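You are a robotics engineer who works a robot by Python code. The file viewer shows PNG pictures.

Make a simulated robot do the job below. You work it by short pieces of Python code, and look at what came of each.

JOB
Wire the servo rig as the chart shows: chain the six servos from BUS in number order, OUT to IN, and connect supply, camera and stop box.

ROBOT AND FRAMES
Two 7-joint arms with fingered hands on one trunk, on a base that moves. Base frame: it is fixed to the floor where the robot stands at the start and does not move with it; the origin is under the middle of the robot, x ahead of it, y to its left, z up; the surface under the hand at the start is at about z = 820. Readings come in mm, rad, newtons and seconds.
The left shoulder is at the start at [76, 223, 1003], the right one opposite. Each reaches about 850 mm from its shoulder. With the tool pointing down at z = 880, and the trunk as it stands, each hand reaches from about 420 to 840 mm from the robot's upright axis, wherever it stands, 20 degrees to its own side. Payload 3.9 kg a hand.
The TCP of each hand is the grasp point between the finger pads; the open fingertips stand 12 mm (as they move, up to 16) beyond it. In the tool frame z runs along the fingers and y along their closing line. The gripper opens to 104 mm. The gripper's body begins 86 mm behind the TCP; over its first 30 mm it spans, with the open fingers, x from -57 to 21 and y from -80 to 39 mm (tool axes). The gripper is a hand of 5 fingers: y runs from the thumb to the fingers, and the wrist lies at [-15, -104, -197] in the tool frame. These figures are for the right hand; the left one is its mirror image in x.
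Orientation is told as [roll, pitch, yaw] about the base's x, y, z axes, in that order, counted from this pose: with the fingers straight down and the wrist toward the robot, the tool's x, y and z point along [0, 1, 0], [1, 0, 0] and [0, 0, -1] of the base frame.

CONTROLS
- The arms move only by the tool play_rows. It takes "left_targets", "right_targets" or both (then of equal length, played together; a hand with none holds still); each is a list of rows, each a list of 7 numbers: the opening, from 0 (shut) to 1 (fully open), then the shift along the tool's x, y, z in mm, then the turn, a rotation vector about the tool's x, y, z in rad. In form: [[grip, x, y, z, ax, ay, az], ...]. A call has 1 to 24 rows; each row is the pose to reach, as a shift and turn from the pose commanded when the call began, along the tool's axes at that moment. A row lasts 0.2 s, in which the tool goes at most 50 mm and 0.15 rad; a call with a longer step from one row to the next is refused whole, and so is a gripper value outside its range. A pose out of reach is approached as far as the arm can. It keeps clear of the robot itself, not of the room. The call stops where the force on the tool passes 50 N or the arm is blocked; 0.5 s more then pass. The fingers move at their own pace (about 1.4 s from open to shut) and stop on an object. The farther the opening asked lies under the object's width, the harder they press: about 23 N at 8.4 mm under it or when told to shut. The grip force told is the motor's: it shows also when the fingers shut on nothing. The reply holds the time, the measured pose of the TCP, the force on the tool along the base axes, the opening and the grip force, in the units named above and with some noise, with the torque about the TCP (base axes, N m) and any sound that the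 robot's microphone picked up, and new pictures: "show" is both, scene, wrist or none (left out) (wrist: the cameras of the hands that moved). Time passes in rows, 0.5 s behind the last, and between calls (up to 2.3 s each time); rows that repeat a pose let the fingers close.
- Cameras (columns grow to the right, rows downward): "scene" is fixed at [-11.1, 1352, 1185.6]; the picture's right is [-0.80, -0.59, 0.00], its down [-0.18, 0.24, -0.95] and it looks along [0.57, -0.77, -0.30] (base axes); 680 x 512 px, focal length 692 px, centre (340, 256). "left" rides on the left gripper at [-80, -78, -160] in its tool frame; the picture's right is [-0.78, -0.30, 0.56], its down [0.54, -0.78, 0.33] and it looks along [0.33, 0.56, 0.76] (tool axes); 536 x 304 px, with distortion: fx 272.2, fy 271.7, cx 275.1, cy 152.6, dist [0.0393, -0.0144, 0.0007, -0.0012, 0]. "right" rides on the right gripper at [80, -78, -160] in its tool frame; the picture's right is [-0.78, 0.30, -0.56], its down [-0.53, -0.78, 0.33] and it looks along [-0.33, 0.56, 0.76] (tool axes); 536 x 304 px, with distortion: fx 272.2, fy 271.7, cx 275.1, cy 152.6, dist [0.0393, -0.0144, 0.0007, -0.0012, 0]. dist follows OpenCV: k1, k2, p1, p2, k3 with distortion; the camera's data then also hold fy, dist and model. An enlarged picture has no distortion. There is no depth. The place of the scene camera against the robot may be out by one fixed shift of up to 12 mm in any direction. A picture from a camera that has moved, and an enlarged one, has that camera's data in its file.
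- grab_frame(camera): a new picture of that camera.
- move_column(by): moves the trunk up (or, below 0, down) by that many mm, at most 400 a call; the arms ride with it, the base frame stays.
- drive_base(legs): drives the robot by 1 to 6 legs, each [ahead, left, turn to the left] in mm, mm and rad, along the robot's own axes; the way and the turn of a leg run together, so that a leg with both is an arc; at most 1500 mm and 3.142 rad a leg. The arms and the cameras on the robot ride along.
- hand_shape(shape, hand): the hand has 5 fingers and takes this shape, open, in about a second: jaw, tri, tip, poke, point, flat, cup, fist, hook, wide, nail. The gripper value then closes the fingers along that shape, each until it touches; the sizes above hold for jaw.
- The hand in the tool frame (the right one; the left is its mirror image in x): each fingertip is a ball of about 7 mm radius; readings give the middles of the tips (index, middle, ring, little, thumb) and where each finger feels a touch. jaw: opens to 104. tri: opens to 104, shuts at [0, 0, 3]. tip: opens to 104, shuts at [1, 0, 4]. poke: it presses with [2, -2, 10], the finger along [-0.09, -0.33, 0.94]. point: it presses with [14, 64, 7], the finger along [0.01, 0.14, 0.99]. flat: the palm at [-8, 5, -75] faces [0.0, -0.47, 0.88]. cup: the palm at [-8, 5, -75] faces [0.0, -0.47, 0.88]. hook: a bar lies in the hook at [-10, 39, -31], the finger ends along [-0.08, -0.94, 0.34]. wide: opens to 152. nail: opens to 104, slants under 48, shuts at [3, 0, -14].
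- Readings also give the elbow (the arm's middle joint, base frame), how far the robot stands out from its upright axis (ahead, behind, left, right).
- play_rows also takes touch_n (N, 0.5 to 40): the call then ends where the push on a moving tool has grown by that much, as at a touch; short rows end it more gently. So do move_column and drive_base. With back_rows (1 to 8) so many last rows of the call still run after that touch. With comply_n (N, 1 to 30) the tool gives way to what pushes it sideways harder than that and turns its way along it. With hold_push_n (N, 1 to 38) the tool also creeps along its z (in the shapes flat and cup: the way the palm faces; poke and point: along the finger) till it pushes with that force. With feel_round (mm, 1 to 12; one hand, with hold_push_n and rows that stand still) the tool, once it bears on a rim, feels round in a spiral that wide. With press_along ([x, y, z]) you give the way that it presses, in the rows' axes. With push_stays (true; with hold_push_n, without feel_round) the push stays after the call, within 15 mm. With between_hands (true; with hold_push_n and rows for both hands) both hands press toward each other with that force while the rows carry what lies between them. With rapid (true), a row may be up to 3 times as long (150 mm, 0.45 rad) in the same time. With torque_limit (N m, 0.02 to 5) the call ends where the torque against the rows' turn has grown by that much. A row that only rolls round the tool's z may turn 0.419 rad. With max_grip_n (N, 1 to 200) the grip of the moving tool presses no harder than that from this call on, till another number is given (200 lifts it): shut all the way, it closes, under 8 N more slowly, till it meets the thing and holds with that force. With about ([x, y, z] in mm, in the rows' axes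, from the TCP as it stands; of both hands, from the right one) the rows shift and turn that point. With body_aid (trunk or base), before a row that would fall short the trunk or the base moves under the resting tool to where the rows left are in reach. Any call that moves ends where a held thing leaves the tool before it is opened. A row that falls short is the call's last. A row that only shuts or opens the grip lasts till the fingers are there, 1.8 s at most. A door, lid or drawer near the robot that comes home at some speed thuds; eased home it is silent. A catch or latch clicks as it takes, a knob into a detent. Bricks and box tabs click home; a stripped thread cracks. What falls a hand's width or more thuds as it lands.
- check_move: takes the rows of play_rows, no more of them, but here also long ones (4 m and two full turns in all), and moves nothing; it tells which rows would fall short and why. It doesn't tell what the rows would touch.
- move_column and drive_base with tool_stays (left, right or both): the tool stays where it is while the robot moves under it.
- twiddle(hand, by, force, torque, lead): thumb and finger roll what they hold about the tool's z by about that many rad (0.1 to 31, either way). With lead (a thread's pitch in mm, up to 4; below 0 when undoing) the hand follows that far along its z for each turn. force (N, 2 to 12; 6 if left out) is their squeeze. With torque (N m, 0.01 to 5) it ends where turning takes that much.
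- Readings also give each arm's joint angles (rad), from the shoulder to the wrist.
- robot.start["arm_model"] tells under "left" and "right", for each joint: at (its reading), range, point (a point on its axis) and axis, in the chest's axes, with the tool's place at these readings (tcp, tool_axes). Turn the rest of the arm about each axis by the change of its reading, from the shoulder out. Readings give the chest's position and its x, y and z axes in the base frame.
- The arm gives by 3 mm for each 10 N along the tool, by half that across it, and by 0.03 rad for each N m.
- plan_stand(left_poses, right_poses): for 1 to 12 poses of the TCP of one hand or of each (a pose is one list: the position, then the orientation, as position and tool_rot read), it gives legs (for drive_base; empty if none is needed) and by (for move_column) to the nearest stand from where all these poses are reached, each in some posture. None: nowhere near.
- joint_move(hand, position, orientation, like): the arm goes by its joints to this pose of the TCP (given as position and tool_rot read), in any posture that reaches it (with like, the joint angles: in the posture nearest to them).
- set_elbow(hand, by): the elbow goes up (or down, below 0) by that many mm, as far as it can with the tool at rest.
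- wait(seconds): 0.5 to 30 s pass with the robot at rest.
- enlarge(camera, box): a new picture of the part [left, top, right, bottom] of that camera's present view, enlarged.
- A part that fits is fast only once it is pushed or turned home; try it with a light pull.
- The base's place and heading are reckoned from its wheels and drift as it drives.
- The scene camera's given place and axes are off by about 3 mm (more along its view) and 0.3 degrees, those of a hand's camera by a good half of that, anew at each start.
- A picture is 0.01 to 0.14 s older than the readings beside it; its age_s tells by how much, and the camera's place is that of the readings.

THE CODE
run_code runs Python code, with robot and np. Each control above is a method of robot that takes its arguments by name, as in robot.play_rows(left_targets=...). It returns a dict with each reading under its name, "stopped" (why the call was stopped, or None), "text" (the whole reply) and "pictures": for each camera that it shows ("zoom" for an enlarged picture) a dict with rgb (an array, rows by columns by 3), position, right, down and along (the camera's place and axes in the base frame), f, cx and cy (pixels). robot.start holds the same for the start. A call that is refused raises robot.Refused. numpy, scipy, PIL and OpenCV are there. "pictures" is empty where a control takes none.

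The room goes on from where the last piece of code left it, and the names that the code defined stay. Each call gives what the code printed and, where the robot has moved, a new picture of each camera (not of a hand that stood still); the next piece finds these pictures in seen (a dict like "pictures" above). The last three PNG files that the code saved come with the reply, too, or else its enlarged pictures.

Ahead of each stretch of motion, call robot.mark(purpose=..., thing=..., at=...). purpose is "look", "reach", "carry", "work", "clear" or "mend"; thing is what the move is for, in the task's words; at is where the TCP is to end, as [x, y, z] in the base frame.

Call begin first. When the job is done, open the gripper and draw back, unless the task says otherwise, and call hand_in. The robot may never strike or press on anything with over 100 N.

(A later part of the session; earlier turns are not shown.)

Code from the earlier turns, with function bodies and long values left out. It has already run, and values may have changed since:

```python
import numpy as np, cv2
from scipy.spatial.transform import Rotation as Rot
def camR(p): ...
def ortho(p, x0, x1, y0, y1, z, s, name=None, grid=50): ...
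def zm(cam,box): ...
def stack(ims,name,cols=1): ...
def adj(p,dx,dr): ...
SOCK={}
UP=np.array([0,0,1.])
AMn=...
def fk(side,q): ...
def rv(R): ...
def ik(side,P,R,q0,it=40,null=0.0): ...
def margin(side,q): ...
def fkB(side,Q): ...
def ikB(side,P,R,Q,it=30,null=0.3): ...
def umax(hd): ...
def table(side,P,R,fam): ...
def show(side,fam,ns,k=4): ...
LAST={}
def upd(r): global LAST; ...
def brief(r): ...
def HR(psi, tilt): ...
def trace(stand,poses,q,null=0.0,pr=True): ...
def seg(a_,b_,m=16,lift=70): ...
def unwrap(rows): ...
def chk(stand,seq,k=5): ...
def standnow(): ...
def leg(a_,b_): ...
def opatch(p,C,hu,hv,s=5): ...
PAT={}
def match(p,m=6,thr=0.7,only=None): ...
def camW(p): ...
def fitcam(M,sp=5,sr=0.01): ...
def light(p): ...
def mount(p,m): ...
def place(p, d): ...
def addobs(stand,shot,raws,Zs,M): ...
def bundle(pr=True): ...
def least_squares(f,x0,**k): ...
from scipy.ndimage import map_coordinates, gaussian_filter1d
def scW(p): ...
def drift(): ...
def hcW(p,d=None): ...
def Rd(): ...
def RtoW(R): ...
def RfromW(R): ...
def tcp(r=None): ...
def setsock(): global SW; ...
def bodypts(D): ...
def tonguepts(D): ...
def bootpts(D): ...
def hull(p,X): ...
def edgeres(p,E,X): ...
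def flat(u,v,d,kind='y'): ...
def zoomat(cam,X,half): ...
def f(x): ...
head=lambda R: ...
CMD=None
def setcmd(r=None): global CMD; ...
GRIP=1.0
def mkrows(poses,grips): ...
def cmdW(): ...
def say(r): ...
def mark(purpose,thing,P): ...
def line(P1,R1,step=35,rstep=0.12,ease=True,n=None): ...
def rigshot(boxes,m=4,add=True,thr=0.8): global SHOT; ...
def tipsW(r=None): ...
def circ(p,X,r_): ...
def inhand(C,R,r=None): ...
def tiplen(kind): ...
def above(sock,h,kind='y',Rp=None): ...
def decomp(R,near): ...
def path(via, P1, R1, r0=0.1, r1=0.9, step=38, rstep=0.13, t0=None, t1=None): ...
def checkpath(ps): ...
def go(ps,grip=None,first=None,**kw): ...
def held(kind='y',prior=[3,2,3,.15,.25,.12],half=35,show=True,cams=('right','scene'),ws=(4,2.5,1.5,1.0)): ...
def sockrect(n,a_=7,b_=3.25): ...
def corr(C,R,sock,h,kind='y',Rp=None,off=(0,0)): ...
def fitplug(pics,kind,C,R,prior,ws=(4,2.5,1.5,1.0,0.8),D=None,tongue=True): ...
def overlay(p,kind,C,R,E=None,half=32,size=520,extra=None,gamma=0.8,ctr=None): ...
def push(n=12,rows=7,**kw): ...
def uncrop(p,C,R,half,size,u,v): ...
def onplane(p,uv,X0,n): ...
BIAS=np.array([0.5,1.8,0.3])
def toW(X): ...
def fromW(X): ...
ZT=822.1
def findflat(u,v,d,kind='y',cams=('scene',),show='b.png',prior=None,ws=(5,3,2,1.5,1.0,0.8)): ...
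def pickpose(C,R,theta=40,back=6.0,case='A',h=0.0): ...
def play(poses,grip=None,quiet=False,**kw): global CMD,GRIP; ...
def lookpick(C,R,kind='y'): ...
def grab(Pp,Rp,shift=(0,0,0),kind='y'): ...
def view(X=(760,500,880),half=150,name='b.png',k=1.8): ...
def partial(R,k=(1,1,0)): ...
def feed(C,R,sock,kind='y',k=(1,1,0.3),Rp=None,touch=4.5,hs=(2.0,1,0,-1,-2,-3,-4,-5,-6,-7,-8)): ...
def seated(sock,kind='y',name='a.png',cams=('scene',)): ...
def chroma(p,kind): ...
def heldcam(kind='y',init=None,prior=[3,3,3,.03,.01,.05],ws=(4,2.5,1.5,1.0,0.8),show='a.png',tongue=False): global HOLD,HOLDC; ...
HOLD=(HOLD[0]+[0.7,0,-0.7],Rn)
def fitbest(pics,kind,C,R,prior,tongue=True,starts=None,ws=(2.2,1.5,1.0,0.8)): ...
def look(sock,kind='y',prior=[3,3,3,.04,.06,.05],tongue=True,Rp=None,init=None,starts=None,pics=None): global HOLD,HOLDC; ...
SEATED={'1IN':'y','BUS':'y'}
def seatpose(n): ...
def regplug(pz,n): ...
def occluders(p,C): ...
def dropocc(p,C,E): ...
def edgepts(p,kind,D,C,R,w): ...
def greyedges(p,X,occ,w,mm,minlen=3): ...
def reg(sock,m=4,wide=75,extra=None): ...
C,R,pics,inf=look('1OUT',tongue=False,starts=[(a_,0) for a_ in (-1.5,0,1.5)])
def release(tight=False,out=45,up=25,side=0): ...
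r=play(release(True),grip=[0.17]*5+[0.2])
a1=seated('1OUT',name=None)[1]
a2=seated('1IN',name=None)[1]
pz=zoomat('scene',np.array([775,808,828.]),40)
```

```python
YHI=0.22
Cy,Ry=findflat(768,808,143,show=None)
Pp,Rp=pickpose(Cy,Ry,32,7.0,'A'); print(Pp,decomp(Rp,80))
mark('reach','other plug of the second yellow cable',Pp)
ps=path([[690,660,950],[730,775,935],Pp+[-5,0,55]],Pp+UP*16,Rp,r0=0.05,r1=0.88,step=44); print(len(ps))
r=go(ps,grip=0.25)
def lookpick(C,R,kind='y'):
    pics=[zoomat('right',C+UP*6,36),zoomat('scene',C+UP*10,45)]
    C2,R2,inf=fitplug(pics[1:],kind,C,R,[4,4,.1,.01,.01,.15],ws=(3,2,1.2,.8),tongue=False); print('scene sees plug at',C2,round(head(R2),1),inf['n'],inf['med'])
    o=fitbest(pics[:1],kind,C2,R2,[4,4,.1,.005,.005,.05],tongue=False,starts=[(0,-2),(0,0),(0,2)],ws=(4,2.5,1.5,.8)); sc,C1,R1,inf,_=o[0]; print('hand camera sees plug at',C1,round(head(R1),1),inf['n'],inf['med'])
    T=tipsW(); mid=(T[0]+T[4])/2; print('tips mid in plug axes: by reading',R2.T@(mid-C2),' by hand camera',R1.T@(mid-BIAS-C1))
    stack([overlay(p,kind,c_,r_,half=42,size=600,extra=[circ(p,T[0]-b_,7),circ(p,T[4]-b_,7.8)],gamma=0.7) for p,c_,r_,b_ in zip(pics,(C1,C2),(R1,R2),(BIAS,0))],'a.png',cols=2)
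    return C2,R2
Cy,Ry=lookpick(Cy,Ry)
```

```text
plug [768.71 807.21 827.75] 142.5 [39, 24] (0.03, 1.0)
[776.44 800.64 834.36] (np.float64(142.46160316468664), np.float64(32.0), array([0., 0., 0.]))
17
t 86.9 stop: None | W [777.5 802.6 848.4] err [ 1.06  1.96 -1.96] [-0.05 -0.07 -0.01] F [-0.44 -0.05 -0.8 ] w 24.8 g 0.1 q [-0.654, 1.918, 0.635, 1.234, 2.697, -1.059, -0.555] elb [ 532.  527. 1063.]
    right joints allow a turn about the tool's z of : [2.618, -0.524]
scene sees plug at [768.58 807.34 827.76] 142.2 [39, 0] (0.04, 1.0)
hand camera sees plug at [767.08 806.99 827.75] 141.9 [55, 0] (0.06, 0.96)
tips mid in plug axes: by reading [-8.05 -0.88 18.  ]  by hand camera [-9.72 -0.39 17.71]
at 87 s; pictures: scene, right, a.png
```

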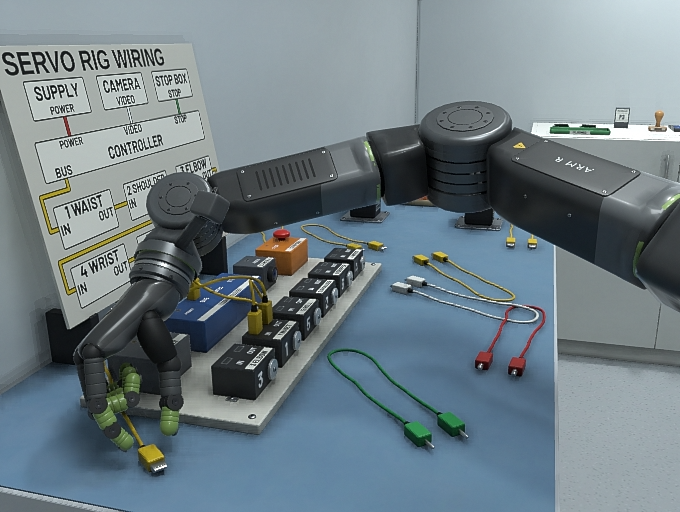

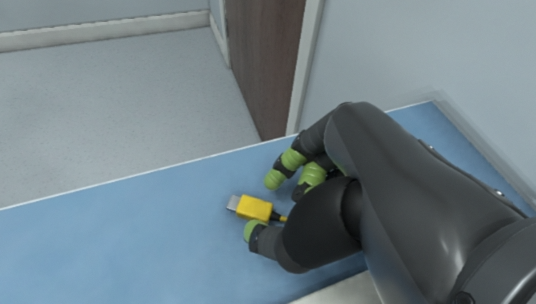

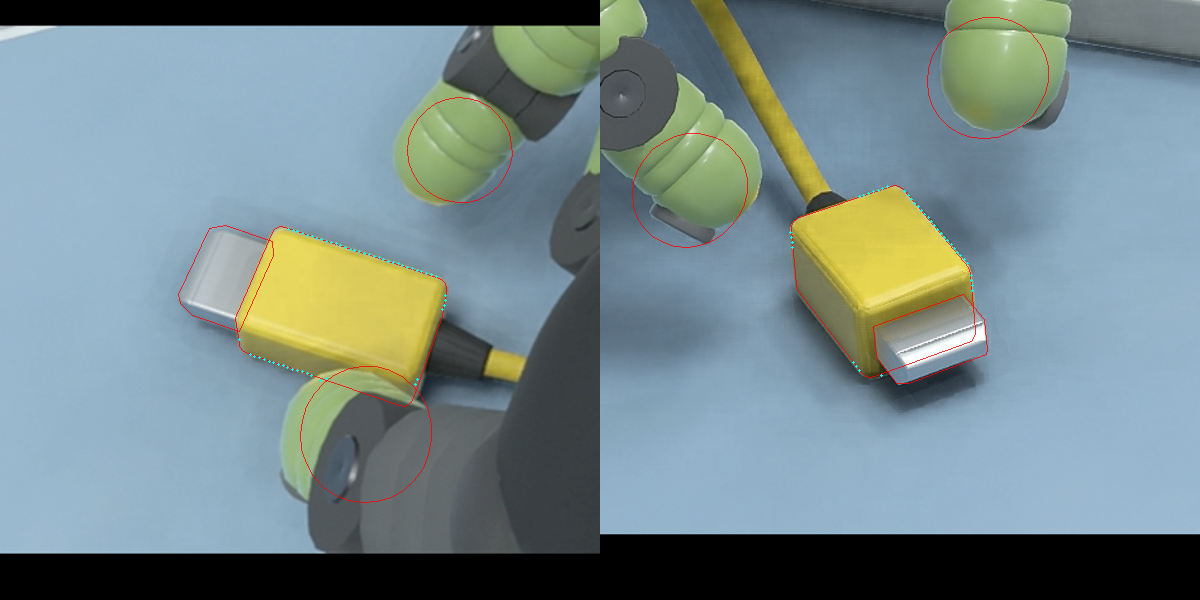

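```python
def pinch(Pp,Rp,Cy,Ry,along=0,across=0,kind='y',back=7.5):
    global HOLD
    Pc,Rc=cmdW(); r=grab(np.array([Pc[0],Pc[1],Pp[2]]),Rp,Ry[:,0]*along+Ry[:,1]*across)
    if GRIP>0: return None
    P,Rt=tcp(); Rn=Rt.T@Ry; f_=np.array(r['right_fingertips']); mid=(f_[0]+f_[4])/2+[0,-1,1]
    HOLD=(mid+Rn[:,0]*(back+1)-Rn[:,2]*2.5,Rn); return heldcam(kind,show='c.png')
def showpath(ps,ref=None,k=2):
    print(len(ps),checkpath(ps)[:250])
    for p,q in ps[::-1][::k][::-1]: print(p.round(),np.round(decomp(q,80)[:2]),'cam',(p+q@[80,-78,-160]).round(),'wrist',(p+q@[-15,-104,-197]).round(),'' if ref is None else round(np.linalg.norm(p-SOCK[ref]-UP*34)))
pinch(Pp,Rp,Cy,Ry,along=1.0)
P,Rt=tcp(); P1,R1=above('2IN',14); print(P1,decomp(R1,80))
ps=path([P+[0,-2,40],[785,730,975],[795,580,1010],[790,450,975],P1+[8,-3,20]],P1,R1,r0=0.08,r1=0.8,step=44); showpath(ps,'1OUT')
```

```text
t 89.4 stop: stopped in row 10 (right hand): the force on the tool changed by as much as was asked; the commanded pose now lies on the row's line, as far along as the tool got | W [777.07 801.48 832.7 ] err [ 0.37 -1.74  2.34] [-0.12  0.13 -0.07] F [0.63 0.83 0.5 ] w 26.2 g 0.1 q [-0.679, 1.904, 0.649, 1.244, 2.691, -1.044, -0.567] elb [ 530.  528. 1052.]
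    right_touch : [None, None, None, None, [-6.1, -22.7, 11.9]]
    right joints allow a turn about the tool's z of : [2.618, -0.524]
    stopped in row 10 (right hand) : the force on the tool changed by as much as was asked; the commanded pose now lies on the row's line, as far along as the tool got
touch height error -1.7
t 91.4 stop: None | W [776.7  801.62 832.5 ] err [-0.37  0.14 -0.2 ] [ 0.09 -0.07 -0.  ] F [-0.32  0.01 -0.7 ] w 13.7 g 10.6 q [-0.677, 1.902, 0.649, 1.248, 2.69, -1.04, -0.565] elb [ 530.  528. 1052.]
    right_mean force : [-0.01, -0.2, 0.51]
    right_touch : [[1.0, 8.1, 2.3], None, None, None, [-0.5, -8.4, 3.7]]
    right joints allow a turn about the tool's z of : [2.618, -0.524]
[0.4, 11.9, 4.4] [-0.4, -13.4, 1.8]
held (hand cam) [ 7.94 -0.95 10.33] [-179.38  -31.98   -1.67] [52, 0] (0.07, 0.87)
[746.8  459.27 914.89] (np.float64(179.7386024423439), np.float64(-58.01870296130399), array([-0.01,  0.  ,  0.02]))
18 every row is in reach
[777. 796. 890.] [143.  30.] cam [ 739.  728. 1068.] wrist [ 804.  646. 1053.] 218
[782. 757. 954.] [149.  16.] cam [ 714.  707. 1130.] wrist [ 787.  632. 1138.] 188
[786. 719. 980.] [154.   3.] cam [ 687.  680. 1144.] wrist [ 762.  615. 1176.] 164
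[790. 677. 995.] [160. -11.] cam [ 661.  640. 1137.] wrist [ 733.  586. 1191.] 141
[ 793.  628. 1006.] [165. -24.] cam [ 639.  586. 1117.] wrist [ 701.  542. 1190.] 123
[ 795.  577. 1010.] [171. -38.] cam [ 623.  524. 1085.] wrist [ 670.  489. 1172.] 117
[ 794.  505. 1001.] [177. -51.] cam [ 615.  436. 1036.] wrist [ 644.  406. 1133.] 132
[775. 452. 958.] [180. -58.] cam [596. 375. 973.] wrist [ 615.  346. 1072.] 141
[747. 459. 915.] [180. -58.] cam [568. 382. 930.] wrist [ 587.  353. 1029.] 121
at 91 s; pictures: scene, right, c.png
```

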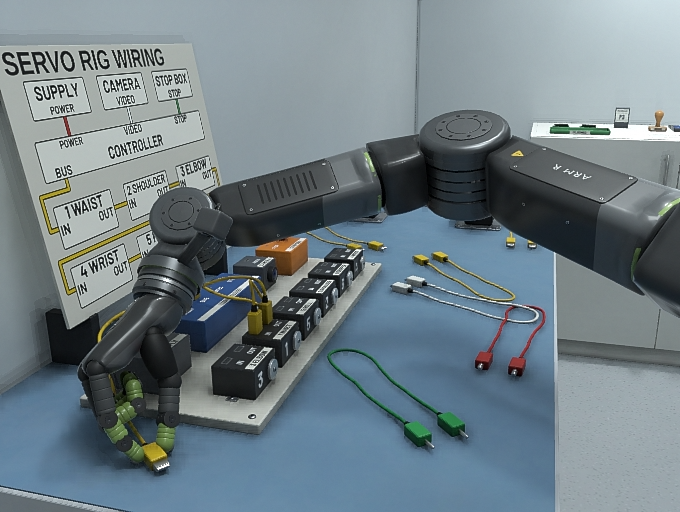

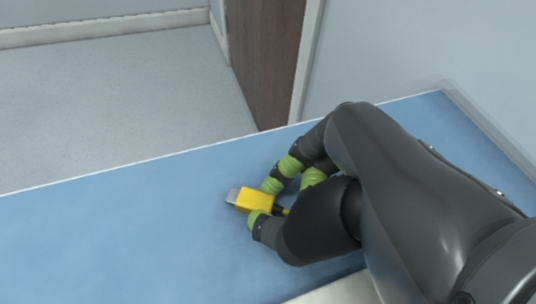

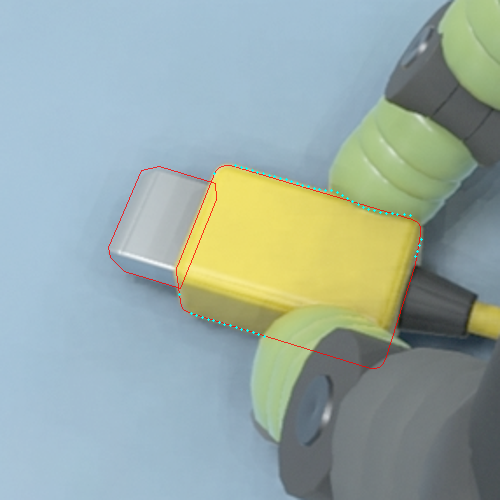

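```python
mark('carry','second yellow cable plug to servo 2 IN',P1)
ps=path([P+[0,-2,40],[780,720,975],[785,560,1010],[782,330,990],[772,385,965],P1+[6,-12,20]],P1,R1,r0=0.06,r1=0.6,step=47); showpath(ps,'1OUT',3)
r=go(ps)
C,R,pics,inf=look('2IN'); pw=view((790,520,890),140)
```

```text
22 every row is in reach
[777. 801. 855.] [142.  32.] cam [ 743.  729. 1033.] wrist [ 806.  647. 1014.] 228
[779. 751. 953.] [149.  16.] cam [ 711.  701. 1129.] wrist [ 784.  626. 1138.] 182
[781. 689. 987.] [157.  -4.] cam [ 666.  652. 1141.] wrist [ 741.  592. 1184.] 142
[ 784.  618. 1005.] [165. -24.] cam [ 630.  577. 1117.] wrist [ 692.  533. 1189.] 116
[ 785.  537. 1010.] [174. -44.] cam [ 608.  476. 1067.] wrist [ 647.  444. 1159.] 122
[ 784.  404. 1004.] [180. -58.] cam [ 606.  327. 1019.] wrist [ 625.  298. 1118.] 206
[772. 385. 965.] [180. -58.] cam [594. 307. 980.] wrist [ 612.  278. 1080.] 206
[747. 459. 915.] [180. -58.] cam [568. 382. 930.] wrist [ 587.  353. 1029.] 121
t 96.1 stop: stopped in row 22 (right hand): the arm was blocked (forearm on something outside); the commanded pose is now the measured one | W [763.19 411.18 960.3 ] err [ 16.39 -48.09  45.41] [-0.79 -0.42 -0.51] F [-0.14 -0.37 -0.6 ] w 11.1 g 23.2 q [0.222, 1.131, 1.456, 1.244, 1.408, -1.824, -2.016] elb [442. 471. 873.]
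    right_touch : [[1.9, 8.9, 4.2], None, None, None, [0.3, -7.2, 2.2]]
    right joints allow a turn about the tool's z of : [6.283, -1.396]
    the right forearm leant on something, up to 54 N : 
    stops so far : 1
    stopped in row 22 (right hand) : the arm was blocked (forearm on something outside); the commanded pose is now the measured one
reg ['s5IN', 't5IN', 's5OUT', 't5OUT', 's2IN', 't2IN', 's2OUT', 't2OUT', 't6IN', 'tBUS', 'tVID', 'tSTP', 'l5', 'l2', 's2IN', 't2IN', 's2OUT', 't2OUT', 'tPWR', 'tBUS', 'tVID', 'l2'] [1.6  2.28 2.33 2.67 6.43 3.01] 0.06
  score 20 tip [ 13.74 -52.24  60.92] turn [ 1.51  0.95 -0.11] [0, 0, 10, 18] (0.07, 0.71)
  score 19 tip [ 12.6  -49.6   62.86] turn [ 0.51 -1.07 -0.28] [0, 0, 0, 20] (0.08, 0.95)
  score 16 tip [ 25.07 -45.13  63.48] turn [ 0.76 -0.88  1.22] [0, 0, 0, 16] (0.01, 1.0)
held [ 8.27 -4.34  6.94] [-179.55  -32.5    -2.52]
at 96 s; pictures: scene, right, a.png, b.png
```

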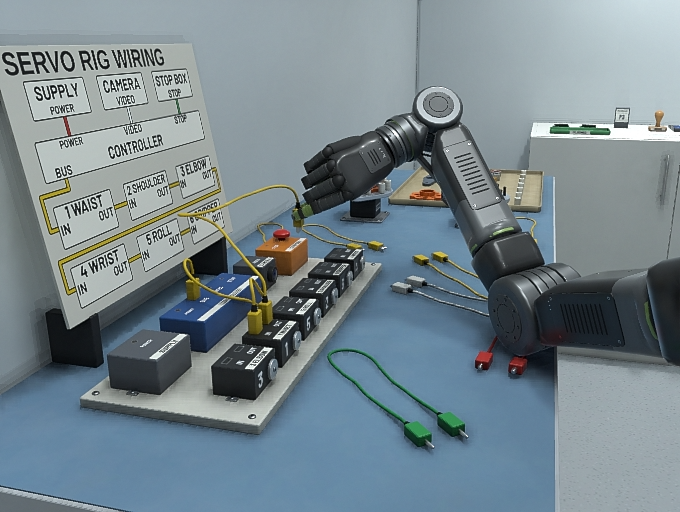

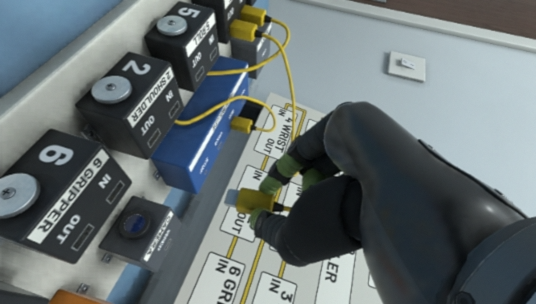

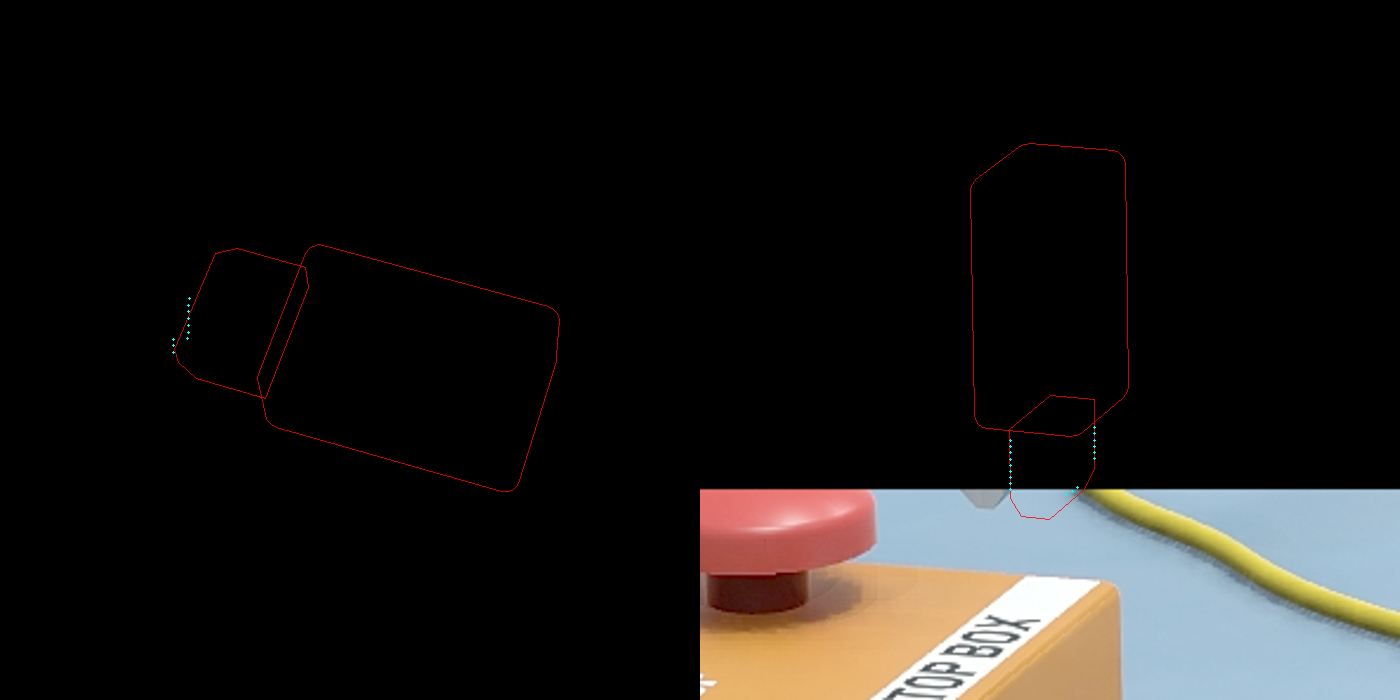

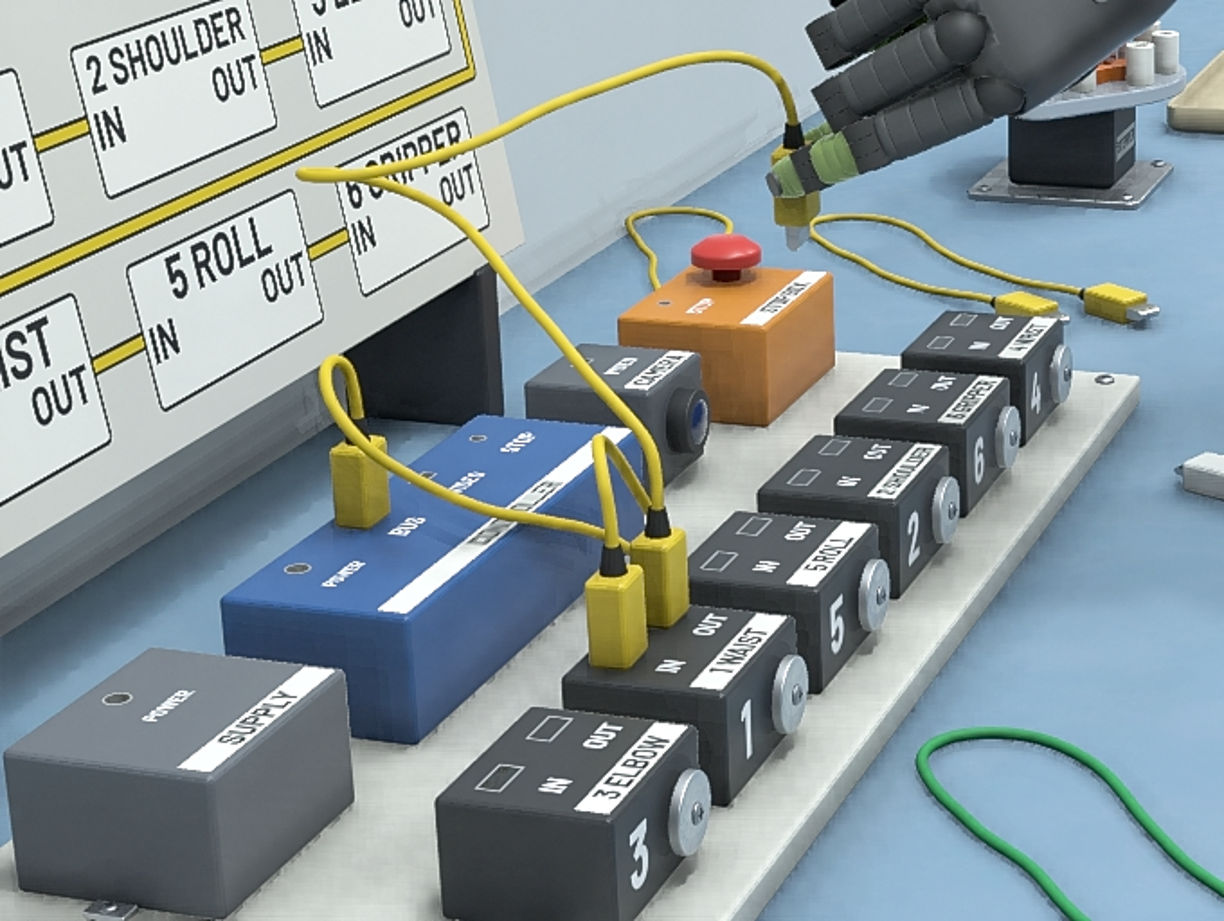

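```python
psbad=ps
mark('mend','raise the elbow off the bench',tcp()[0])
r=upd(robot.set_elbow(hand='right',by=150)); setcmd(); say(r)
def simulate(ps,q,P0R0=None,gain=0.0,sub=3,pw=5,stand=None):
    Cm=RtoW(Rot.from_matrix(np.array(LAST['chest axes']).T).as_matrix()); c=toW(LAST['chest position']); rg=AMn['right']['rg']; mid=rg.mean(1); hw=(rg[:,1]-rg[:,0])/2
    q=np.array(q,float); p,R_,_,_=fk('right',q); Pa,Ra=Cm@p+c,Cm@R_; out=[]
    off=Pa-(P0R0 or cmdW())[0]
    for P,R in ps:
        w=rv(Ra.T@R); Pb=P+off
        for k in range(1,sub+1):
            Pt=Cm.T@(Pa+(Pb-Pa)*k/sub-c); Rt=Cm.T@Ra@Rot.from_rotvec(w*k/sub).as_matrix()
            for it in range(2):
                p,r_,pp,ax=fk('right',q); e=np.r_[(Pt-p)/300,rv(Rt@r_.T)]; J=np.vstack([np.cross(ax,p-pp).T/300,ax.T]); Ji=J.T@np.linalg.inv(J@J.T+1e-4*np.eye(6)); dq=Ji@e
                if gain and it==0: z=(q-mid)/hw; dq+=(np.eye(7)-Ji@J)@(-gain*np.sign(z)*np.abs(z)**pw/hw)/sub
                q=np.clip(q+dq,rg[:,0],rg[:,1])
        Pa,Ra=Pb,R; out.append((q.copy(),Cm@fk('right',q)[2][3]+c))
    return out
q0=[-0.677,1.902,0.649,1.248,2.69,-1.04,-0.565]
for g_ in (0,0.1,0.3,1.0):
    o=simulate(psbad,q0,(np.array([776.7,801.6,832.5]),None),gain=g_); print(g_,[int(e[2]) for q,e in o]); print('    ',o[-3][0],o[-3][1])
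```

```text
t 97.2 stop: stopped (right hand): the arm was blocked; the commanded pose is now the measured one | W [762.78 411.23 960.6 ] err [0. 0. 0.] [0. 0. 0.] F [-0.97 -0.6   0.4 ] w 12.1 g 11.2 q [0.208, 1.134, 1.461, 1.244, 1.419, -1.82, -2.012] elb [446. 469. 874.]
    right_touch : [[-0.8, 7.1, 3.8], None, None, None, [-1.1, -7.9, 3.2]]
    right hand out of reach, approached as far as the arm can : row 1
    the right forearm leant on something, up to 34 N : 
    stops so far : 2
    stopped (right hand) : the arm was blocked; the commanded pose is now the measured one
0 [1057, 1068, 1080, 1086, 1086, 1080, 1067, 1048, 1022, 993, 963, 936, 914, 900, 900, 920, 955, 956, 898, 855, 825, 810]
     [ 0.38  1.07  1.4   1.32  1.32 -1.9  -1.99] [459.14 487.6  855.45]
0.1 [1057, 1068, 1079, 1084, 1084, 1078, 1065, 1047, 1021, 994, 964, 938, 915, 901, 900, 921, 955, 956, 898, 855, 826, 811]
     [ 0.32  1.08  1.42  1.32  1.36 -1.87 -1.98] [452.01 481.91 855.79]
0.3 [1056, 1066, 1077, 1082, 1081, 1075, 1062, 1044, 1020, 994, 966, 940, 918, 903, 902, 921, 955, 957, 899, 857, 828, 815]
     [ 0.22  1.08  1.44  1.32  1.43 -1.82 -1.97] [440.45 472.86 857.33]
1.0 [1054, 1061, 1071, 1075, 1074, 1068, 1057, 1041, 1019, 995, 968, 944, 922, 907, 905, 924, 956, 958, 902, 864, 839, 828]
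     [-0.    1.09  1.5   1.32  1.56 -1.71 -1.97] [416.92 455.11 864.26]
at 97 s; pictures: scene
```

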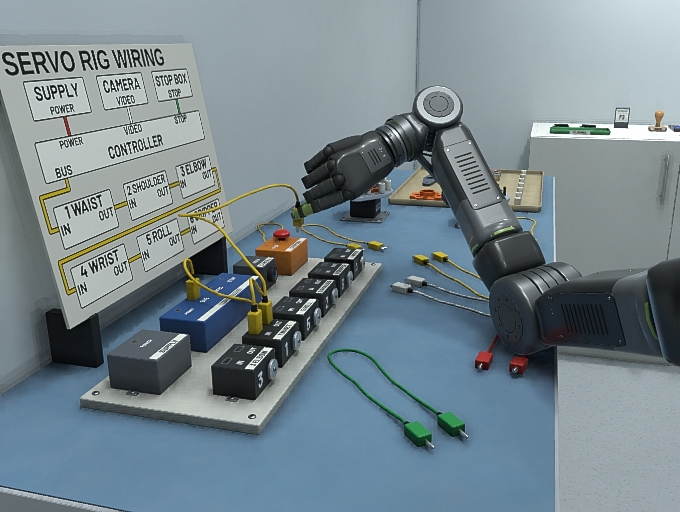

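```python
Pc,Rc=cmdW(); qn=LAST['right_joint angles']
for d in ([0,0,40],[10,-30,20],[10,-25,35],[20,-40,20]):
    o=simulate(line(Pc+d,Rc,n=5),qn,gain=0.3); print(d,[e.round().tolist() for q,e in o])
# swivel circle at the lifted pose
def swivel(q,n=40,step=0.08):
    Cm=RtoW(Rot.from_matrix(np.array(LAST['chest axes']).T).as_matrix()); c=toW(LAST['chest position']); P_,R_,_,_=fk('right',q); res_={}
    for sg in (1,-1):
        qq=np.array(q); prev=None; L=[]
        for i in range(n):
            p,r_,pp,ax=fk('right',qq); J=np.vstack([np.cross(ax,p-pp).T/300,ax.T]); v=np.linalg.svd(J)[2][-1]
            v=v*np.sign(v@prev) if prev is not None else v*sg*np.sign(v[0]); prev=v
            qq,e,pp=ik('right',P_,R_,qq+step*v,it=5); L.append((qq.copy(),Cm@pp[3]+c,e))
        res_[sg]=L
    return res_
o=simulate(line(Pc+[10,-30,20],Rc,n=5),qn,gain=0.3); sw=swivel(o[-1][0],n=60)
for sg in sw:
    print(sg)
    for q,e,er in sw[sg][::5]: print('  ',q,e.round(),round(er,1))
```

```text
[0, 0, 40] [[442.0, 464.0, 877.0], [442.0, 461.0, 884.0], [443.0, 458.0, 892.0], [443.0, 456.0, 899.0], [443.0, 454.0, 903.0]]
[10, -30, 20] [[442.0, 464.0, 878.0], [442.0, 460.0, 887.0], [443.0, 456.0, 898.0], [444.0, 454.0, 907.0], [444.0, 452.0, 913.0]]
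[10, -25, 35] [[443.0, 464.0, 879.0], [443.0, 460.0, 890.0], [445.0, 456.0, 902.0], [446.0, 453.0, 914.0], [447.0, 451.0, 921.0]]
[20, -40, 20] [[443.0, 463.0, 880.0], [444.0, 459.0, 891.0], [446.0, 455.0, 906.0], [448.0, 452.0, 920.0], [449.0, 451.0, 928.0]]
1
   [ 0.17  1.26  1.5   1.03  1.42 -1.82 -2.11] [449. 455. 913.] 0.0
   [ 0.48  1.25  1.38  1.03  1.23 -1.92 -2.13] [472. 472. 911.] 0.0
   [ 0.78  1.22  1.29  1.03  1.03 -2.01 -2.18] [494. 490. 916.] 6.2
   [ 0.89  1.21  1.26  1.03  0.94 -2.01 -2.21] [503. 497. 920.] 25.6
   [ 0.92  1.21  1.25  1.03  0.92 -2.01 -2.22] [505. 499. 921.] 30.5
   [ 0.93  1.21  1.25  1.03  0.91 -2.01 -2.22] [505. 500. 921.] 31.9
   [ 0.93  1.21  1.25  1.03  0.91 -2.01 -2.22] [505. 500. 921.] 32.3
   [ 0.93  1.21  1.25  1.03  0.91 -2.01 -2.22] [506. 500. 921.] 32.5
   [ 0.93  1.21  1.25  1.03  0.91 -2.01 -2.22] [506. 500. 921.] 32.5
   [ 0.93  1.21  1.25  1.03  0.91 -2.01 -2.22] [506. 500. 921.] 32.5
   [ 0.93  1.21  1.25  1.03  0.91 -2.01 -2.22] [506. 500. 921.] 32.5
   [ 0.93  1.21  1.25  1.03  0.91 -2.01 -2.22] [506. 500. 921.] 32.5
-1
   [ 0.04  1.26  1.55  1.03  1.49 -1.78 -2.1 ] [440. 449. 915.] 0.0
   [-0.28  1.26  1.67  1.03  1.67 -1.67 -2.1 ] [418. 434. 924.] 0.0
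   [-0.6   1.24  1.79  1.03  1.85 -1.56 -2.12] [396. 421. 939.] 0.0
   [-0.91  1.22  1.88  1.03  2.05 -1.46 -2.17] [376. 411. 960.] 0.0
   [-1.15  1.18  1.93  1.03  2.23 -1.37 -2.22] [361. 405. 982.] 1.4
   [-1.15  1.18  1.93  1.03  2.23 -1.37 -2.22] [361. 405. 982.] 1.5
   [-1.15  1.18  1.93  1.03  2.23 -1.37 -2.22] [361. 405. 982.] 1.5
   [-1.15  1.18  1.93  1.03  2.23 -1.37 -2.22] [361. 405. 982.] 1.5
   [-1.15  1.18  1.93  1.03  2.23 -1.37 -2.22] [361. 405. 982.] 1.5
   [-1.15  1.18  1.93  1.03  2.23 -1.37 -2.22] [361. 405. 982.] 1.5
   [-1.15  1.18  1.93  1.03  2.23 -1.37 -2.22] [361. 405. 982.] 1.5
   [-1.15  1.18  1.93  1.03  2.23 -1.37 -2.22] [361. 405. 982.] 1.5
at 97 s; pictures: none, as the robot has not moved
```

```python
Pl=Pc+[8,-28,22]; o=simulate(line(Pl,Rc,n=5),qn,gain=0.3); sw=swivel(o[-1][0],n=30)
CMD0=CMD; CMD=(fromW(Pl),CMD0[1])
for q,e,er in sw[-1][10:24:3]:
    ps=path([P1+[8,-18,24]],P1-UP*24,R1,step=40); o2=simulate(ps,q,gain=0.3); print(q,e.round(),'->',[x.round().tolist() for _,x in o2[::2]],o2[-1][0],o2[-1][1].round())
CMD=CMD0
```

```text
[-0.6   1.24  1.79  1.05  1.85 -1.57 -2.11] [395. 421. 938.] -> [[385.0, 420.0, 925.0], [353.0, 422.0, 883.0], [334.0, 429.0, 856.0]] [-0.46  0.94  1.48  1.52  1.86 -1.34 -2.  ] [334. 429. 856.]
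[-0.79  1.22  1.85  1.05  1.96 -1.5  -2.13] [382. 414. 950.] -> [[372.0, 413.0, 937.0], [341.0, 414.0, 898.0], [324.0, 420.0, 871.0]] [-0.57  0.94  1.49  1.52  1.93 -1.27 -2.02] [324. 420. 871.]
[-0.97  1.2   1.9   1.05  2.09 -1.43 -2.16] [370. 408. 964.] -> [[361.0, 407.0, 951.0], [331.0, 408.0, 913.0], [316.0, 414.0, 885.0]] [-0.67  0.95  1.5   1.52  2.   -1.22 -2.05] [316. 414. 885.]
[-1.15  1.18  1.94  1.05  2.22 -1.37 -2.21] [359. 404. 981.] -> [[351.0, 403.0, 966.0], [323.0, 403.0, 928.0], [309.0, 409.0, 898.0]] [-0.75  0.95  1.52  1.52  2.06 -1.17 -2.07] [309. 409. 898.]
[-1.15  1.18  1.94  1.05  2.22 -1.37 -2.21] [359. 404. 982.] -> [[351.0, 403.0, 967.0], [323.0, 403.0, 928.0], [309.0, 409.0, 898.0]] [-0.75  0.95  1.52  1.52  2.06 -1.17 -2.07] [309. 409. 898.]
at 97 s; pictures: none, as the robot has not moved
```

```python
mark('mend','lift the forearm off the bench',Pl)
r=play(line(Pl,Rc,n=4))
if r['stopped'] is None:
    r=upd(robot.set_elbow(hand='right',by=48)); setcmd(); say(r)
pw=view((500,480,830),90,k=1.3)
```

```text
t 99.0 stop: None | W [772.61 382.3  979.6 ] err [ 1.83 -0.93 -3.  ] [0.06 0.17 0.  ] F [-0.29  0.64 -0.1 ] w 13.5 g 10.8 q [0.204, 1.257, 1.482, 1.045, 1.401, -1.831, -2.093] elb [453. 460. 911.]
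    right_touch : [[-0.4, 8.8, 3.7], None, None, None, [-0.5, -7.6, 2.4]]
    right joints allow a turn about the tool's z of : [6.109, -1.222]
    the right forearm leant on something, up to 11 N : 
    stops so far : 2
t 101.3 stop: None | W [772.41 382.06 979.4 ] err [0. 0. 0.] [0. 0. 0.] F [ 0.12  0.6  -0.6 ] w 13.5 g 10.6 q [-0.857, 1.213, 1.854, 1.051, 2.016, -1.463, -2.145] elb [379. 413. 956.]
    right_touch : [[0.4, 8.0, 2.9], None, None, None, [-0.8, -8.3, 1.7]]
    stops so far : 2
at 101 s; pictures: scene, right, b.png
```

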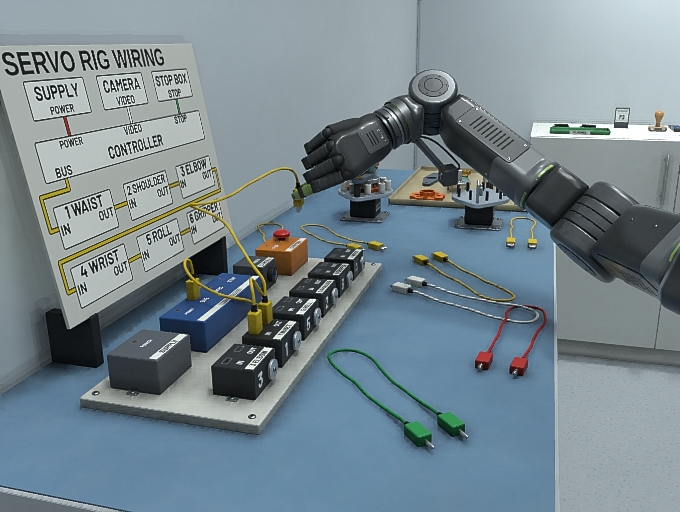

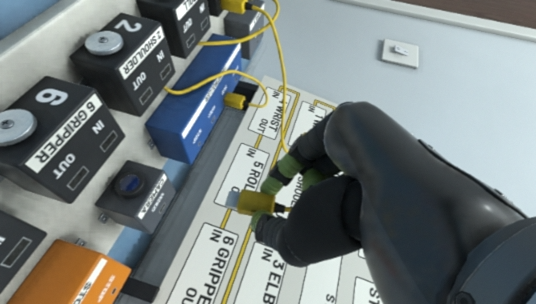

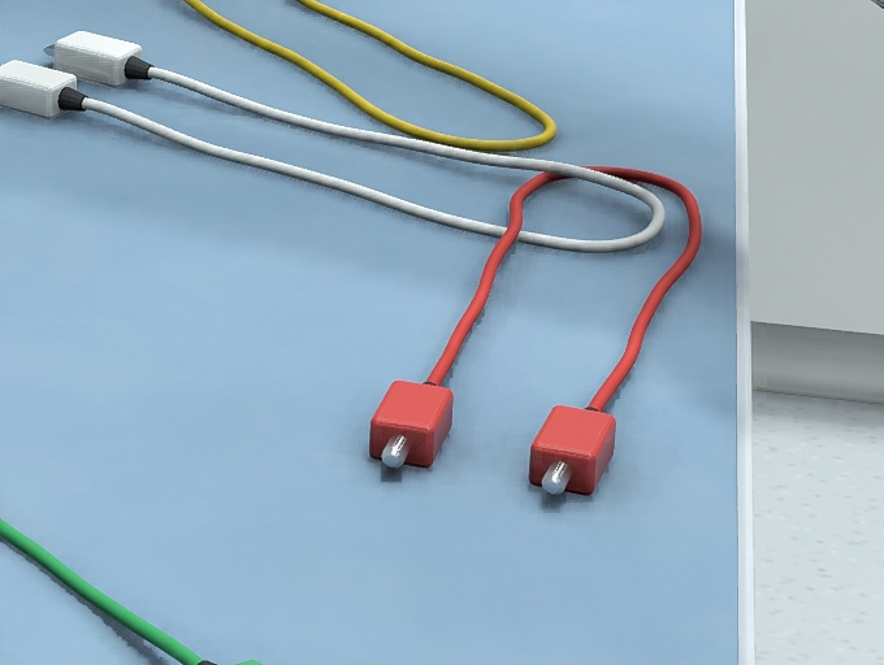

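```python
def armclear(q):
    Cm=RtoW(Rot.from_matrix(np.array(LAST['chest axes']).T).as_matrix()); c=toW(LAST['chest position']); pp=fk('right',q)[2]@Cm.T+c; t=np.linspace(0,1,12)[:,None]
    X=np.vstack([pp[1]+(pp[3]-pp[1])*t,pp[3]+(pp[5]-pp[3])*t,pp[6:7]])
    tab=np.hypot(np.maximum(425-X[:,0],0),np.maximum(X[:,2]-822,0))-58
    rig=np.hypot(np.maximum(715-X[:,0],0),np.maximum(X[:,2]-900,0))-55+np.where((X[:,1]>200)&(X[:,1]<760),0,999)
    chart=np.minimum(937+(X[:,2]-884)*0.168+np.where((X[:,1]>215)&(X[:,1]<750),0,999),977)-X[:,0]-52
    return min(tab.min(),rig.min(),chart.min())
def predict(ps,q=None):
    o=simulate(ps,LAST['right_joint angles'] if q is None else q,gain=0.3); cl=[armclear(q) for q,e in o]
    return o,min(cl),min(margin('right',q).min() for q,e in o)
def go(ps,grip=None,first=None,minclear=20,**kw):
    t=checkpath(ps); o,cl,mg=predict(ps); print('rows',len(ps),'arm clearance',round(cl),'joint margin',round(mg,2),'lowest elbow',round(min(e[2] for q,e in o)),'end q',o[-1][0],o[-1][1].round())
    if 'every row' not in t or cl<minclear: print('NOT RUN:',t[:300]); return None
    gs=[GRIP]*len(ps) if grip is None else (list(grip) if np.ndim(grip) else [grip]*len(ps))
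    if len(ps)<=24: cuts=[0,len(ps)]
    elif len(ps)<=48: cuts=[0,first or max(len(ps)-24,min(5,len(ps)//2)),len(ps)]
    else: cuts=list(range(0,len(ps),24))+[len(ps)]
    for a_,b_ in zip(cuts,cuts[1:]):
        r=play(ps[a_:b_],grip=gs[a_:b_],**kw)
        if r['stopped']: break
    return r
P,Rt=tcp(); HOLD=(np.array([7.9,-0.95,10.3]),HOLD[1]); heldcam(prior=[3,3,3,.03,.05,.05],show='c.png')
P1,R1=above('2IN',14); mark('carry','second yellow cable plug to servo 2 IN',P1)
r=go(path([P1+[8,-18,24]],P1,R1,step=40))
if r and not r['stopped']: C,R,pics,inf=look('2IN'); pw=view((790,520,890),140)
```

```text
held (hand cam) [12.47 -3.71 13.58] [-179.65  -31.74   -1.09] [32, 0] (0.29, 0.56)
rows 4 arm clearance 51 joint margin 0.35 lowest elbow 892 end q [-0.66  0.98  1.57  1.54  1.96 -1.26 -1.97] [326. 410. 892.]
t 102.5 stop: None | W [747.22 461.23 921.1 ] err [ 0.85 -0.82  0.62] [ 0.1  -0.19 -0.14] F [-0.26 -0.97 -0.1 ] w 11.8 g 10.6 q [-0.724, 0.981, 1.6, 1.536, 2.007, -1.234, -1.981] elb [322. 410. 899.]
    right_touch : [[0.1, 7.8, 3.7], None, None, None, [-2.4, -6.6, 1.6]]
    right joints allow a turn about the tool's z of : [1.396, -1.745]
    stops so far : 2
reg ['t2IN', 't2OUT', 'l2', 's2IN', 't2IN', 't2OUT', 'l2'] [1.67 2.72 2.13 0.96 0.07 3.47] 0.07
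  score 31 tip [ 5.42  4.16 11.9 ] turn [-0.83  0.84  0.06] [36, 2, 0, 2] (0.19, 0.78)
  score 31 tip [-0.42  1.91 12.44] turn [-0.08 -1.24 -0.09] [33, 2, 3, 7] (0.2, 0.69)
  score 31 tip [-1.41  1.41 13.29] turn [-1.52  2.88  0.83] [32, 8, 1, 6] (0.18, 0.66)
held [12.69  0.91 18.61] [179.81 -32.39  -0.24]
at 103 s; pictures: scene, right, c.png, a.png, b.png
```

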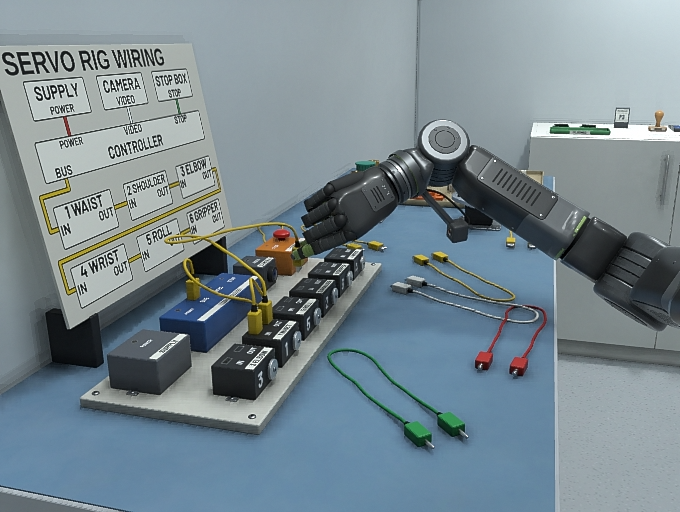

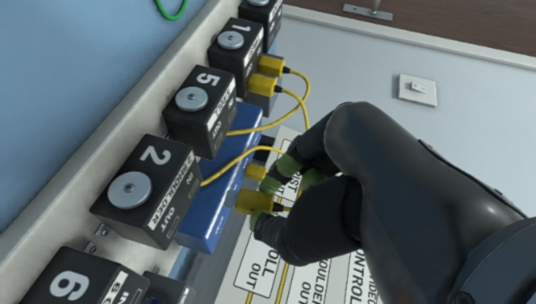

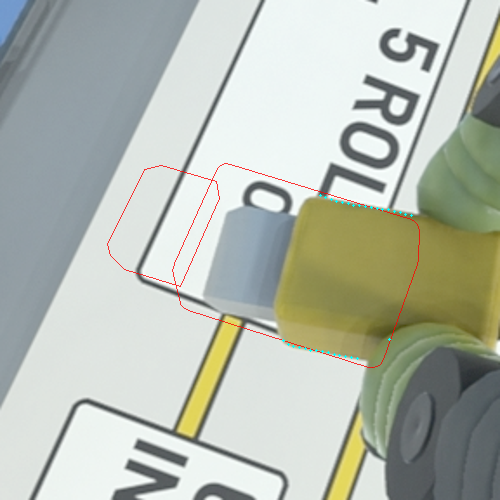

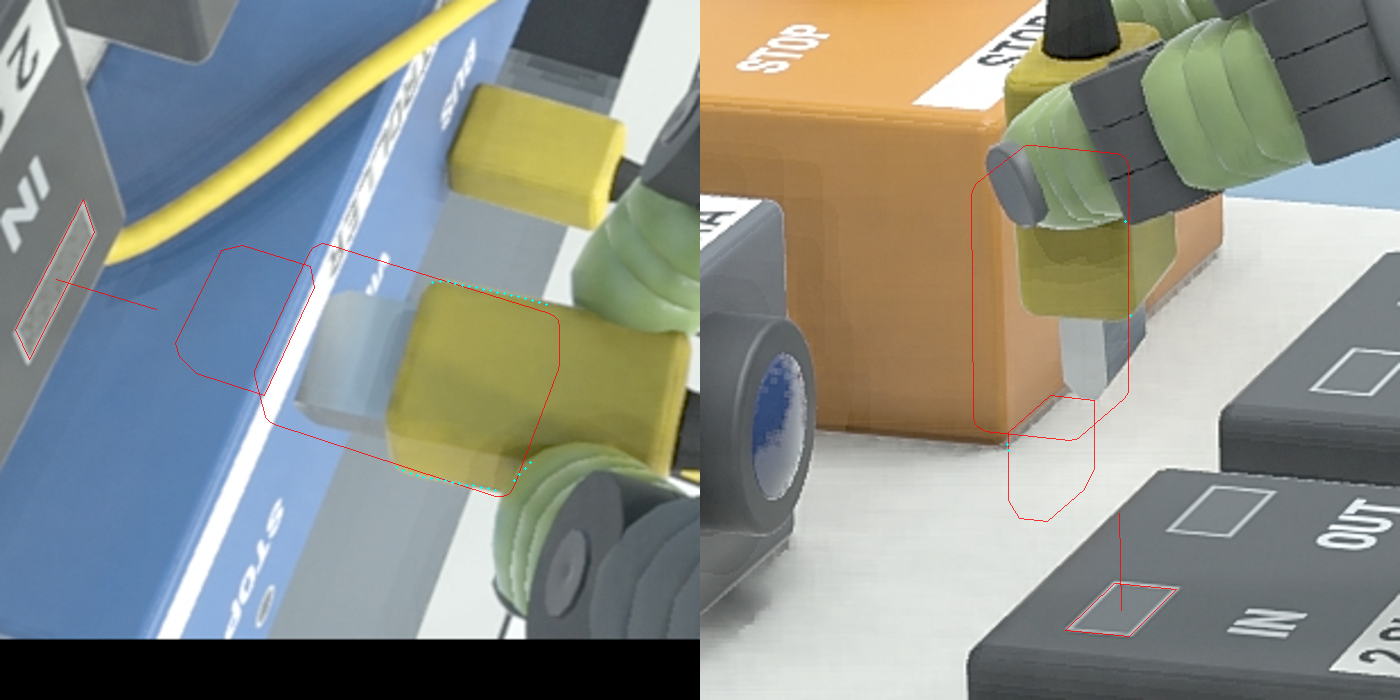

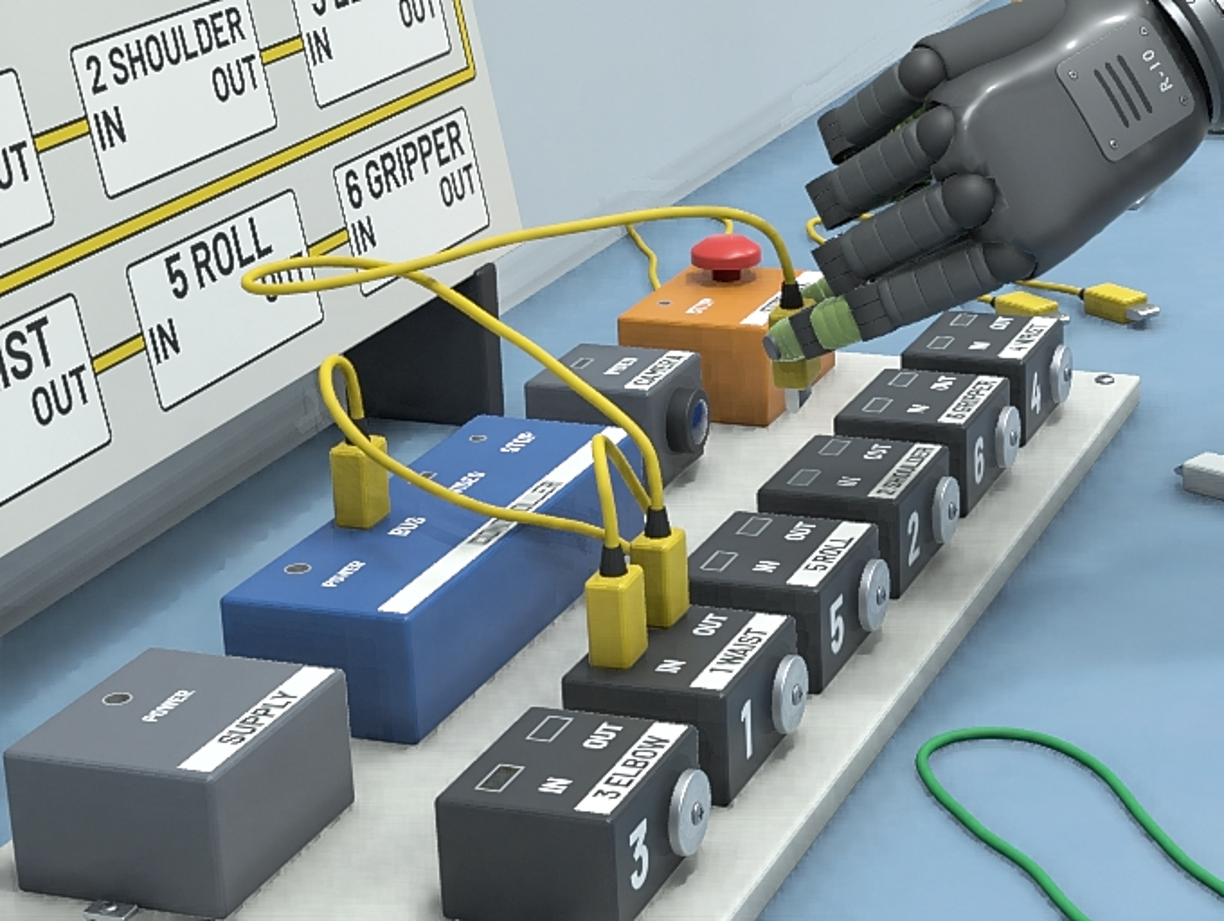

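```python
def _edgepts(p,kind,D,C,R,w):
    ch=chroma(p,kind); H=hull(p,bodypts(D)@R.T+C); mm=p['f']/np.linalg.norm(C-p['position']); out=[]
    dv=(C-p['position'])/np.linalg.norm(C-p['position']); ax=dv@R[:,0]
    occ=[hull(p,f_(D)@R.T+C).astype(np.float32) for f_,on in ((tonguepts,ax<-0.12),(bootpts,True)) if on]
    for a_,b_ in zip(H,np.roll(H,-1,0)):
        L=np.linalg.norm(b_-a_)
        if L<3*mm: continue
        t=(b_-a_)/L; nrm=np.array([t[1],-t[0]])
        for s in np.arange(0.5*mm,L-0.3*mm,0.7*mm):
            q=a_+t*s
            if any(cv2.pointPolygonTest(o,(float(q[0]),float(q[1])),True)>-0.8*mm for o in occ): continue
            k=np.arange(-w*mm,w*mm,0.25); uv=q+k[:,None]*nrm
            if uv.min()<1 or uv[:,0].max()>ch.shape[1]-2 or uv[:,1].max()>ch.shape[0]-2: continue
            v=map_coordinates(ch,[uv[:,1]-.5,uv[:,0]-.5],order=1); gr=-gaussian_filter1d(v,4,order=1,mode='nearest'); i=gr.argmax()
            n_=int(0.5*mm/0.25)+6
            if i<3 or i>len(k)-4: continue
            vi,vo=v[max(0,i-n_)],v[min(len(k)-1,i+n_)]
            if vi<0.5 or vi-vo<0.4: continue
            out.append((uv[i],nrm,mm))
    return out
def heldcam(kind='y',prior=[2,2,2,.03,.01,.05],show='c.png',tongue=False):
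    global HOLD,HOLDC
    P,Rt=tcp(); C,R=P-BIAS+Rt@HOLD[0],Rt@HOLD[1]
    p=zoomat('right',C+R[:,0]*5,32); sc,C,R,inf,_=fitbest([p],kind,C,R,prior,tongue=tongue,starts=[(0,b_) for b_ in (-4,-2,0,2,4)],ws=(2.5,1.5,1,.8))[0]
    HOLDC=(camR(p)@(C-p['position']),camR(p)@R); HOLD=inhand(C+BIAS,R)
    print('held (hand cam)',HOLD[0],Rot.from_matrix(HOLD[1]).as_euler('xyz',degrees=True),inf['n'],inf['med'])
    if show: overlay(p,kind,C,R,half=30,size=500,gamma=0.6).save(show)
    return C,R
HOLD=(np.array([6.5,-1.5,8.5]),Rot.from_euler('xyz',[-179.4,-32,-1.7],degrees=True).as_matrix()); heldcam(prior=[2,2,2,.03,.03,.05])
C,R,pics,inf=look('2IN')
```

```text
held (hand cam) [ 6.11 -1.54  9.42] [-178.36  -32.77   -4.15] [72, 0] (0.16, 0.89)
reg ['t2IN', 's2OUT', 't2OUT', 'l2', 't2IN', 't2OUT', 'l2'] [1.67 2.78 2.05 2.51 0.14 2.66] 0.06
  score 131 tip [ 0.99  0.47 24.4 ] turn [ 5.83 -0.27 -0.57] [72, 20, 31, 19] (0.1, 0.92)
  score 129 tip [ 0.99  0.39 24.38] turn [ 6.21 -0.39 -0.62] [72, 20, 31, 19] (0.08, 0.91)
  score 129 tip [ 0.96  0.47 24.45] turn [ 5.8  -0.32 -1.06] [72, 18, 31, 19] (0.09, 0.92)
held [ 4.21 -0.08  8.7 ] [-176.76  -31.1    -8.03]
at 103 s; pictures: c.png, a.png
```

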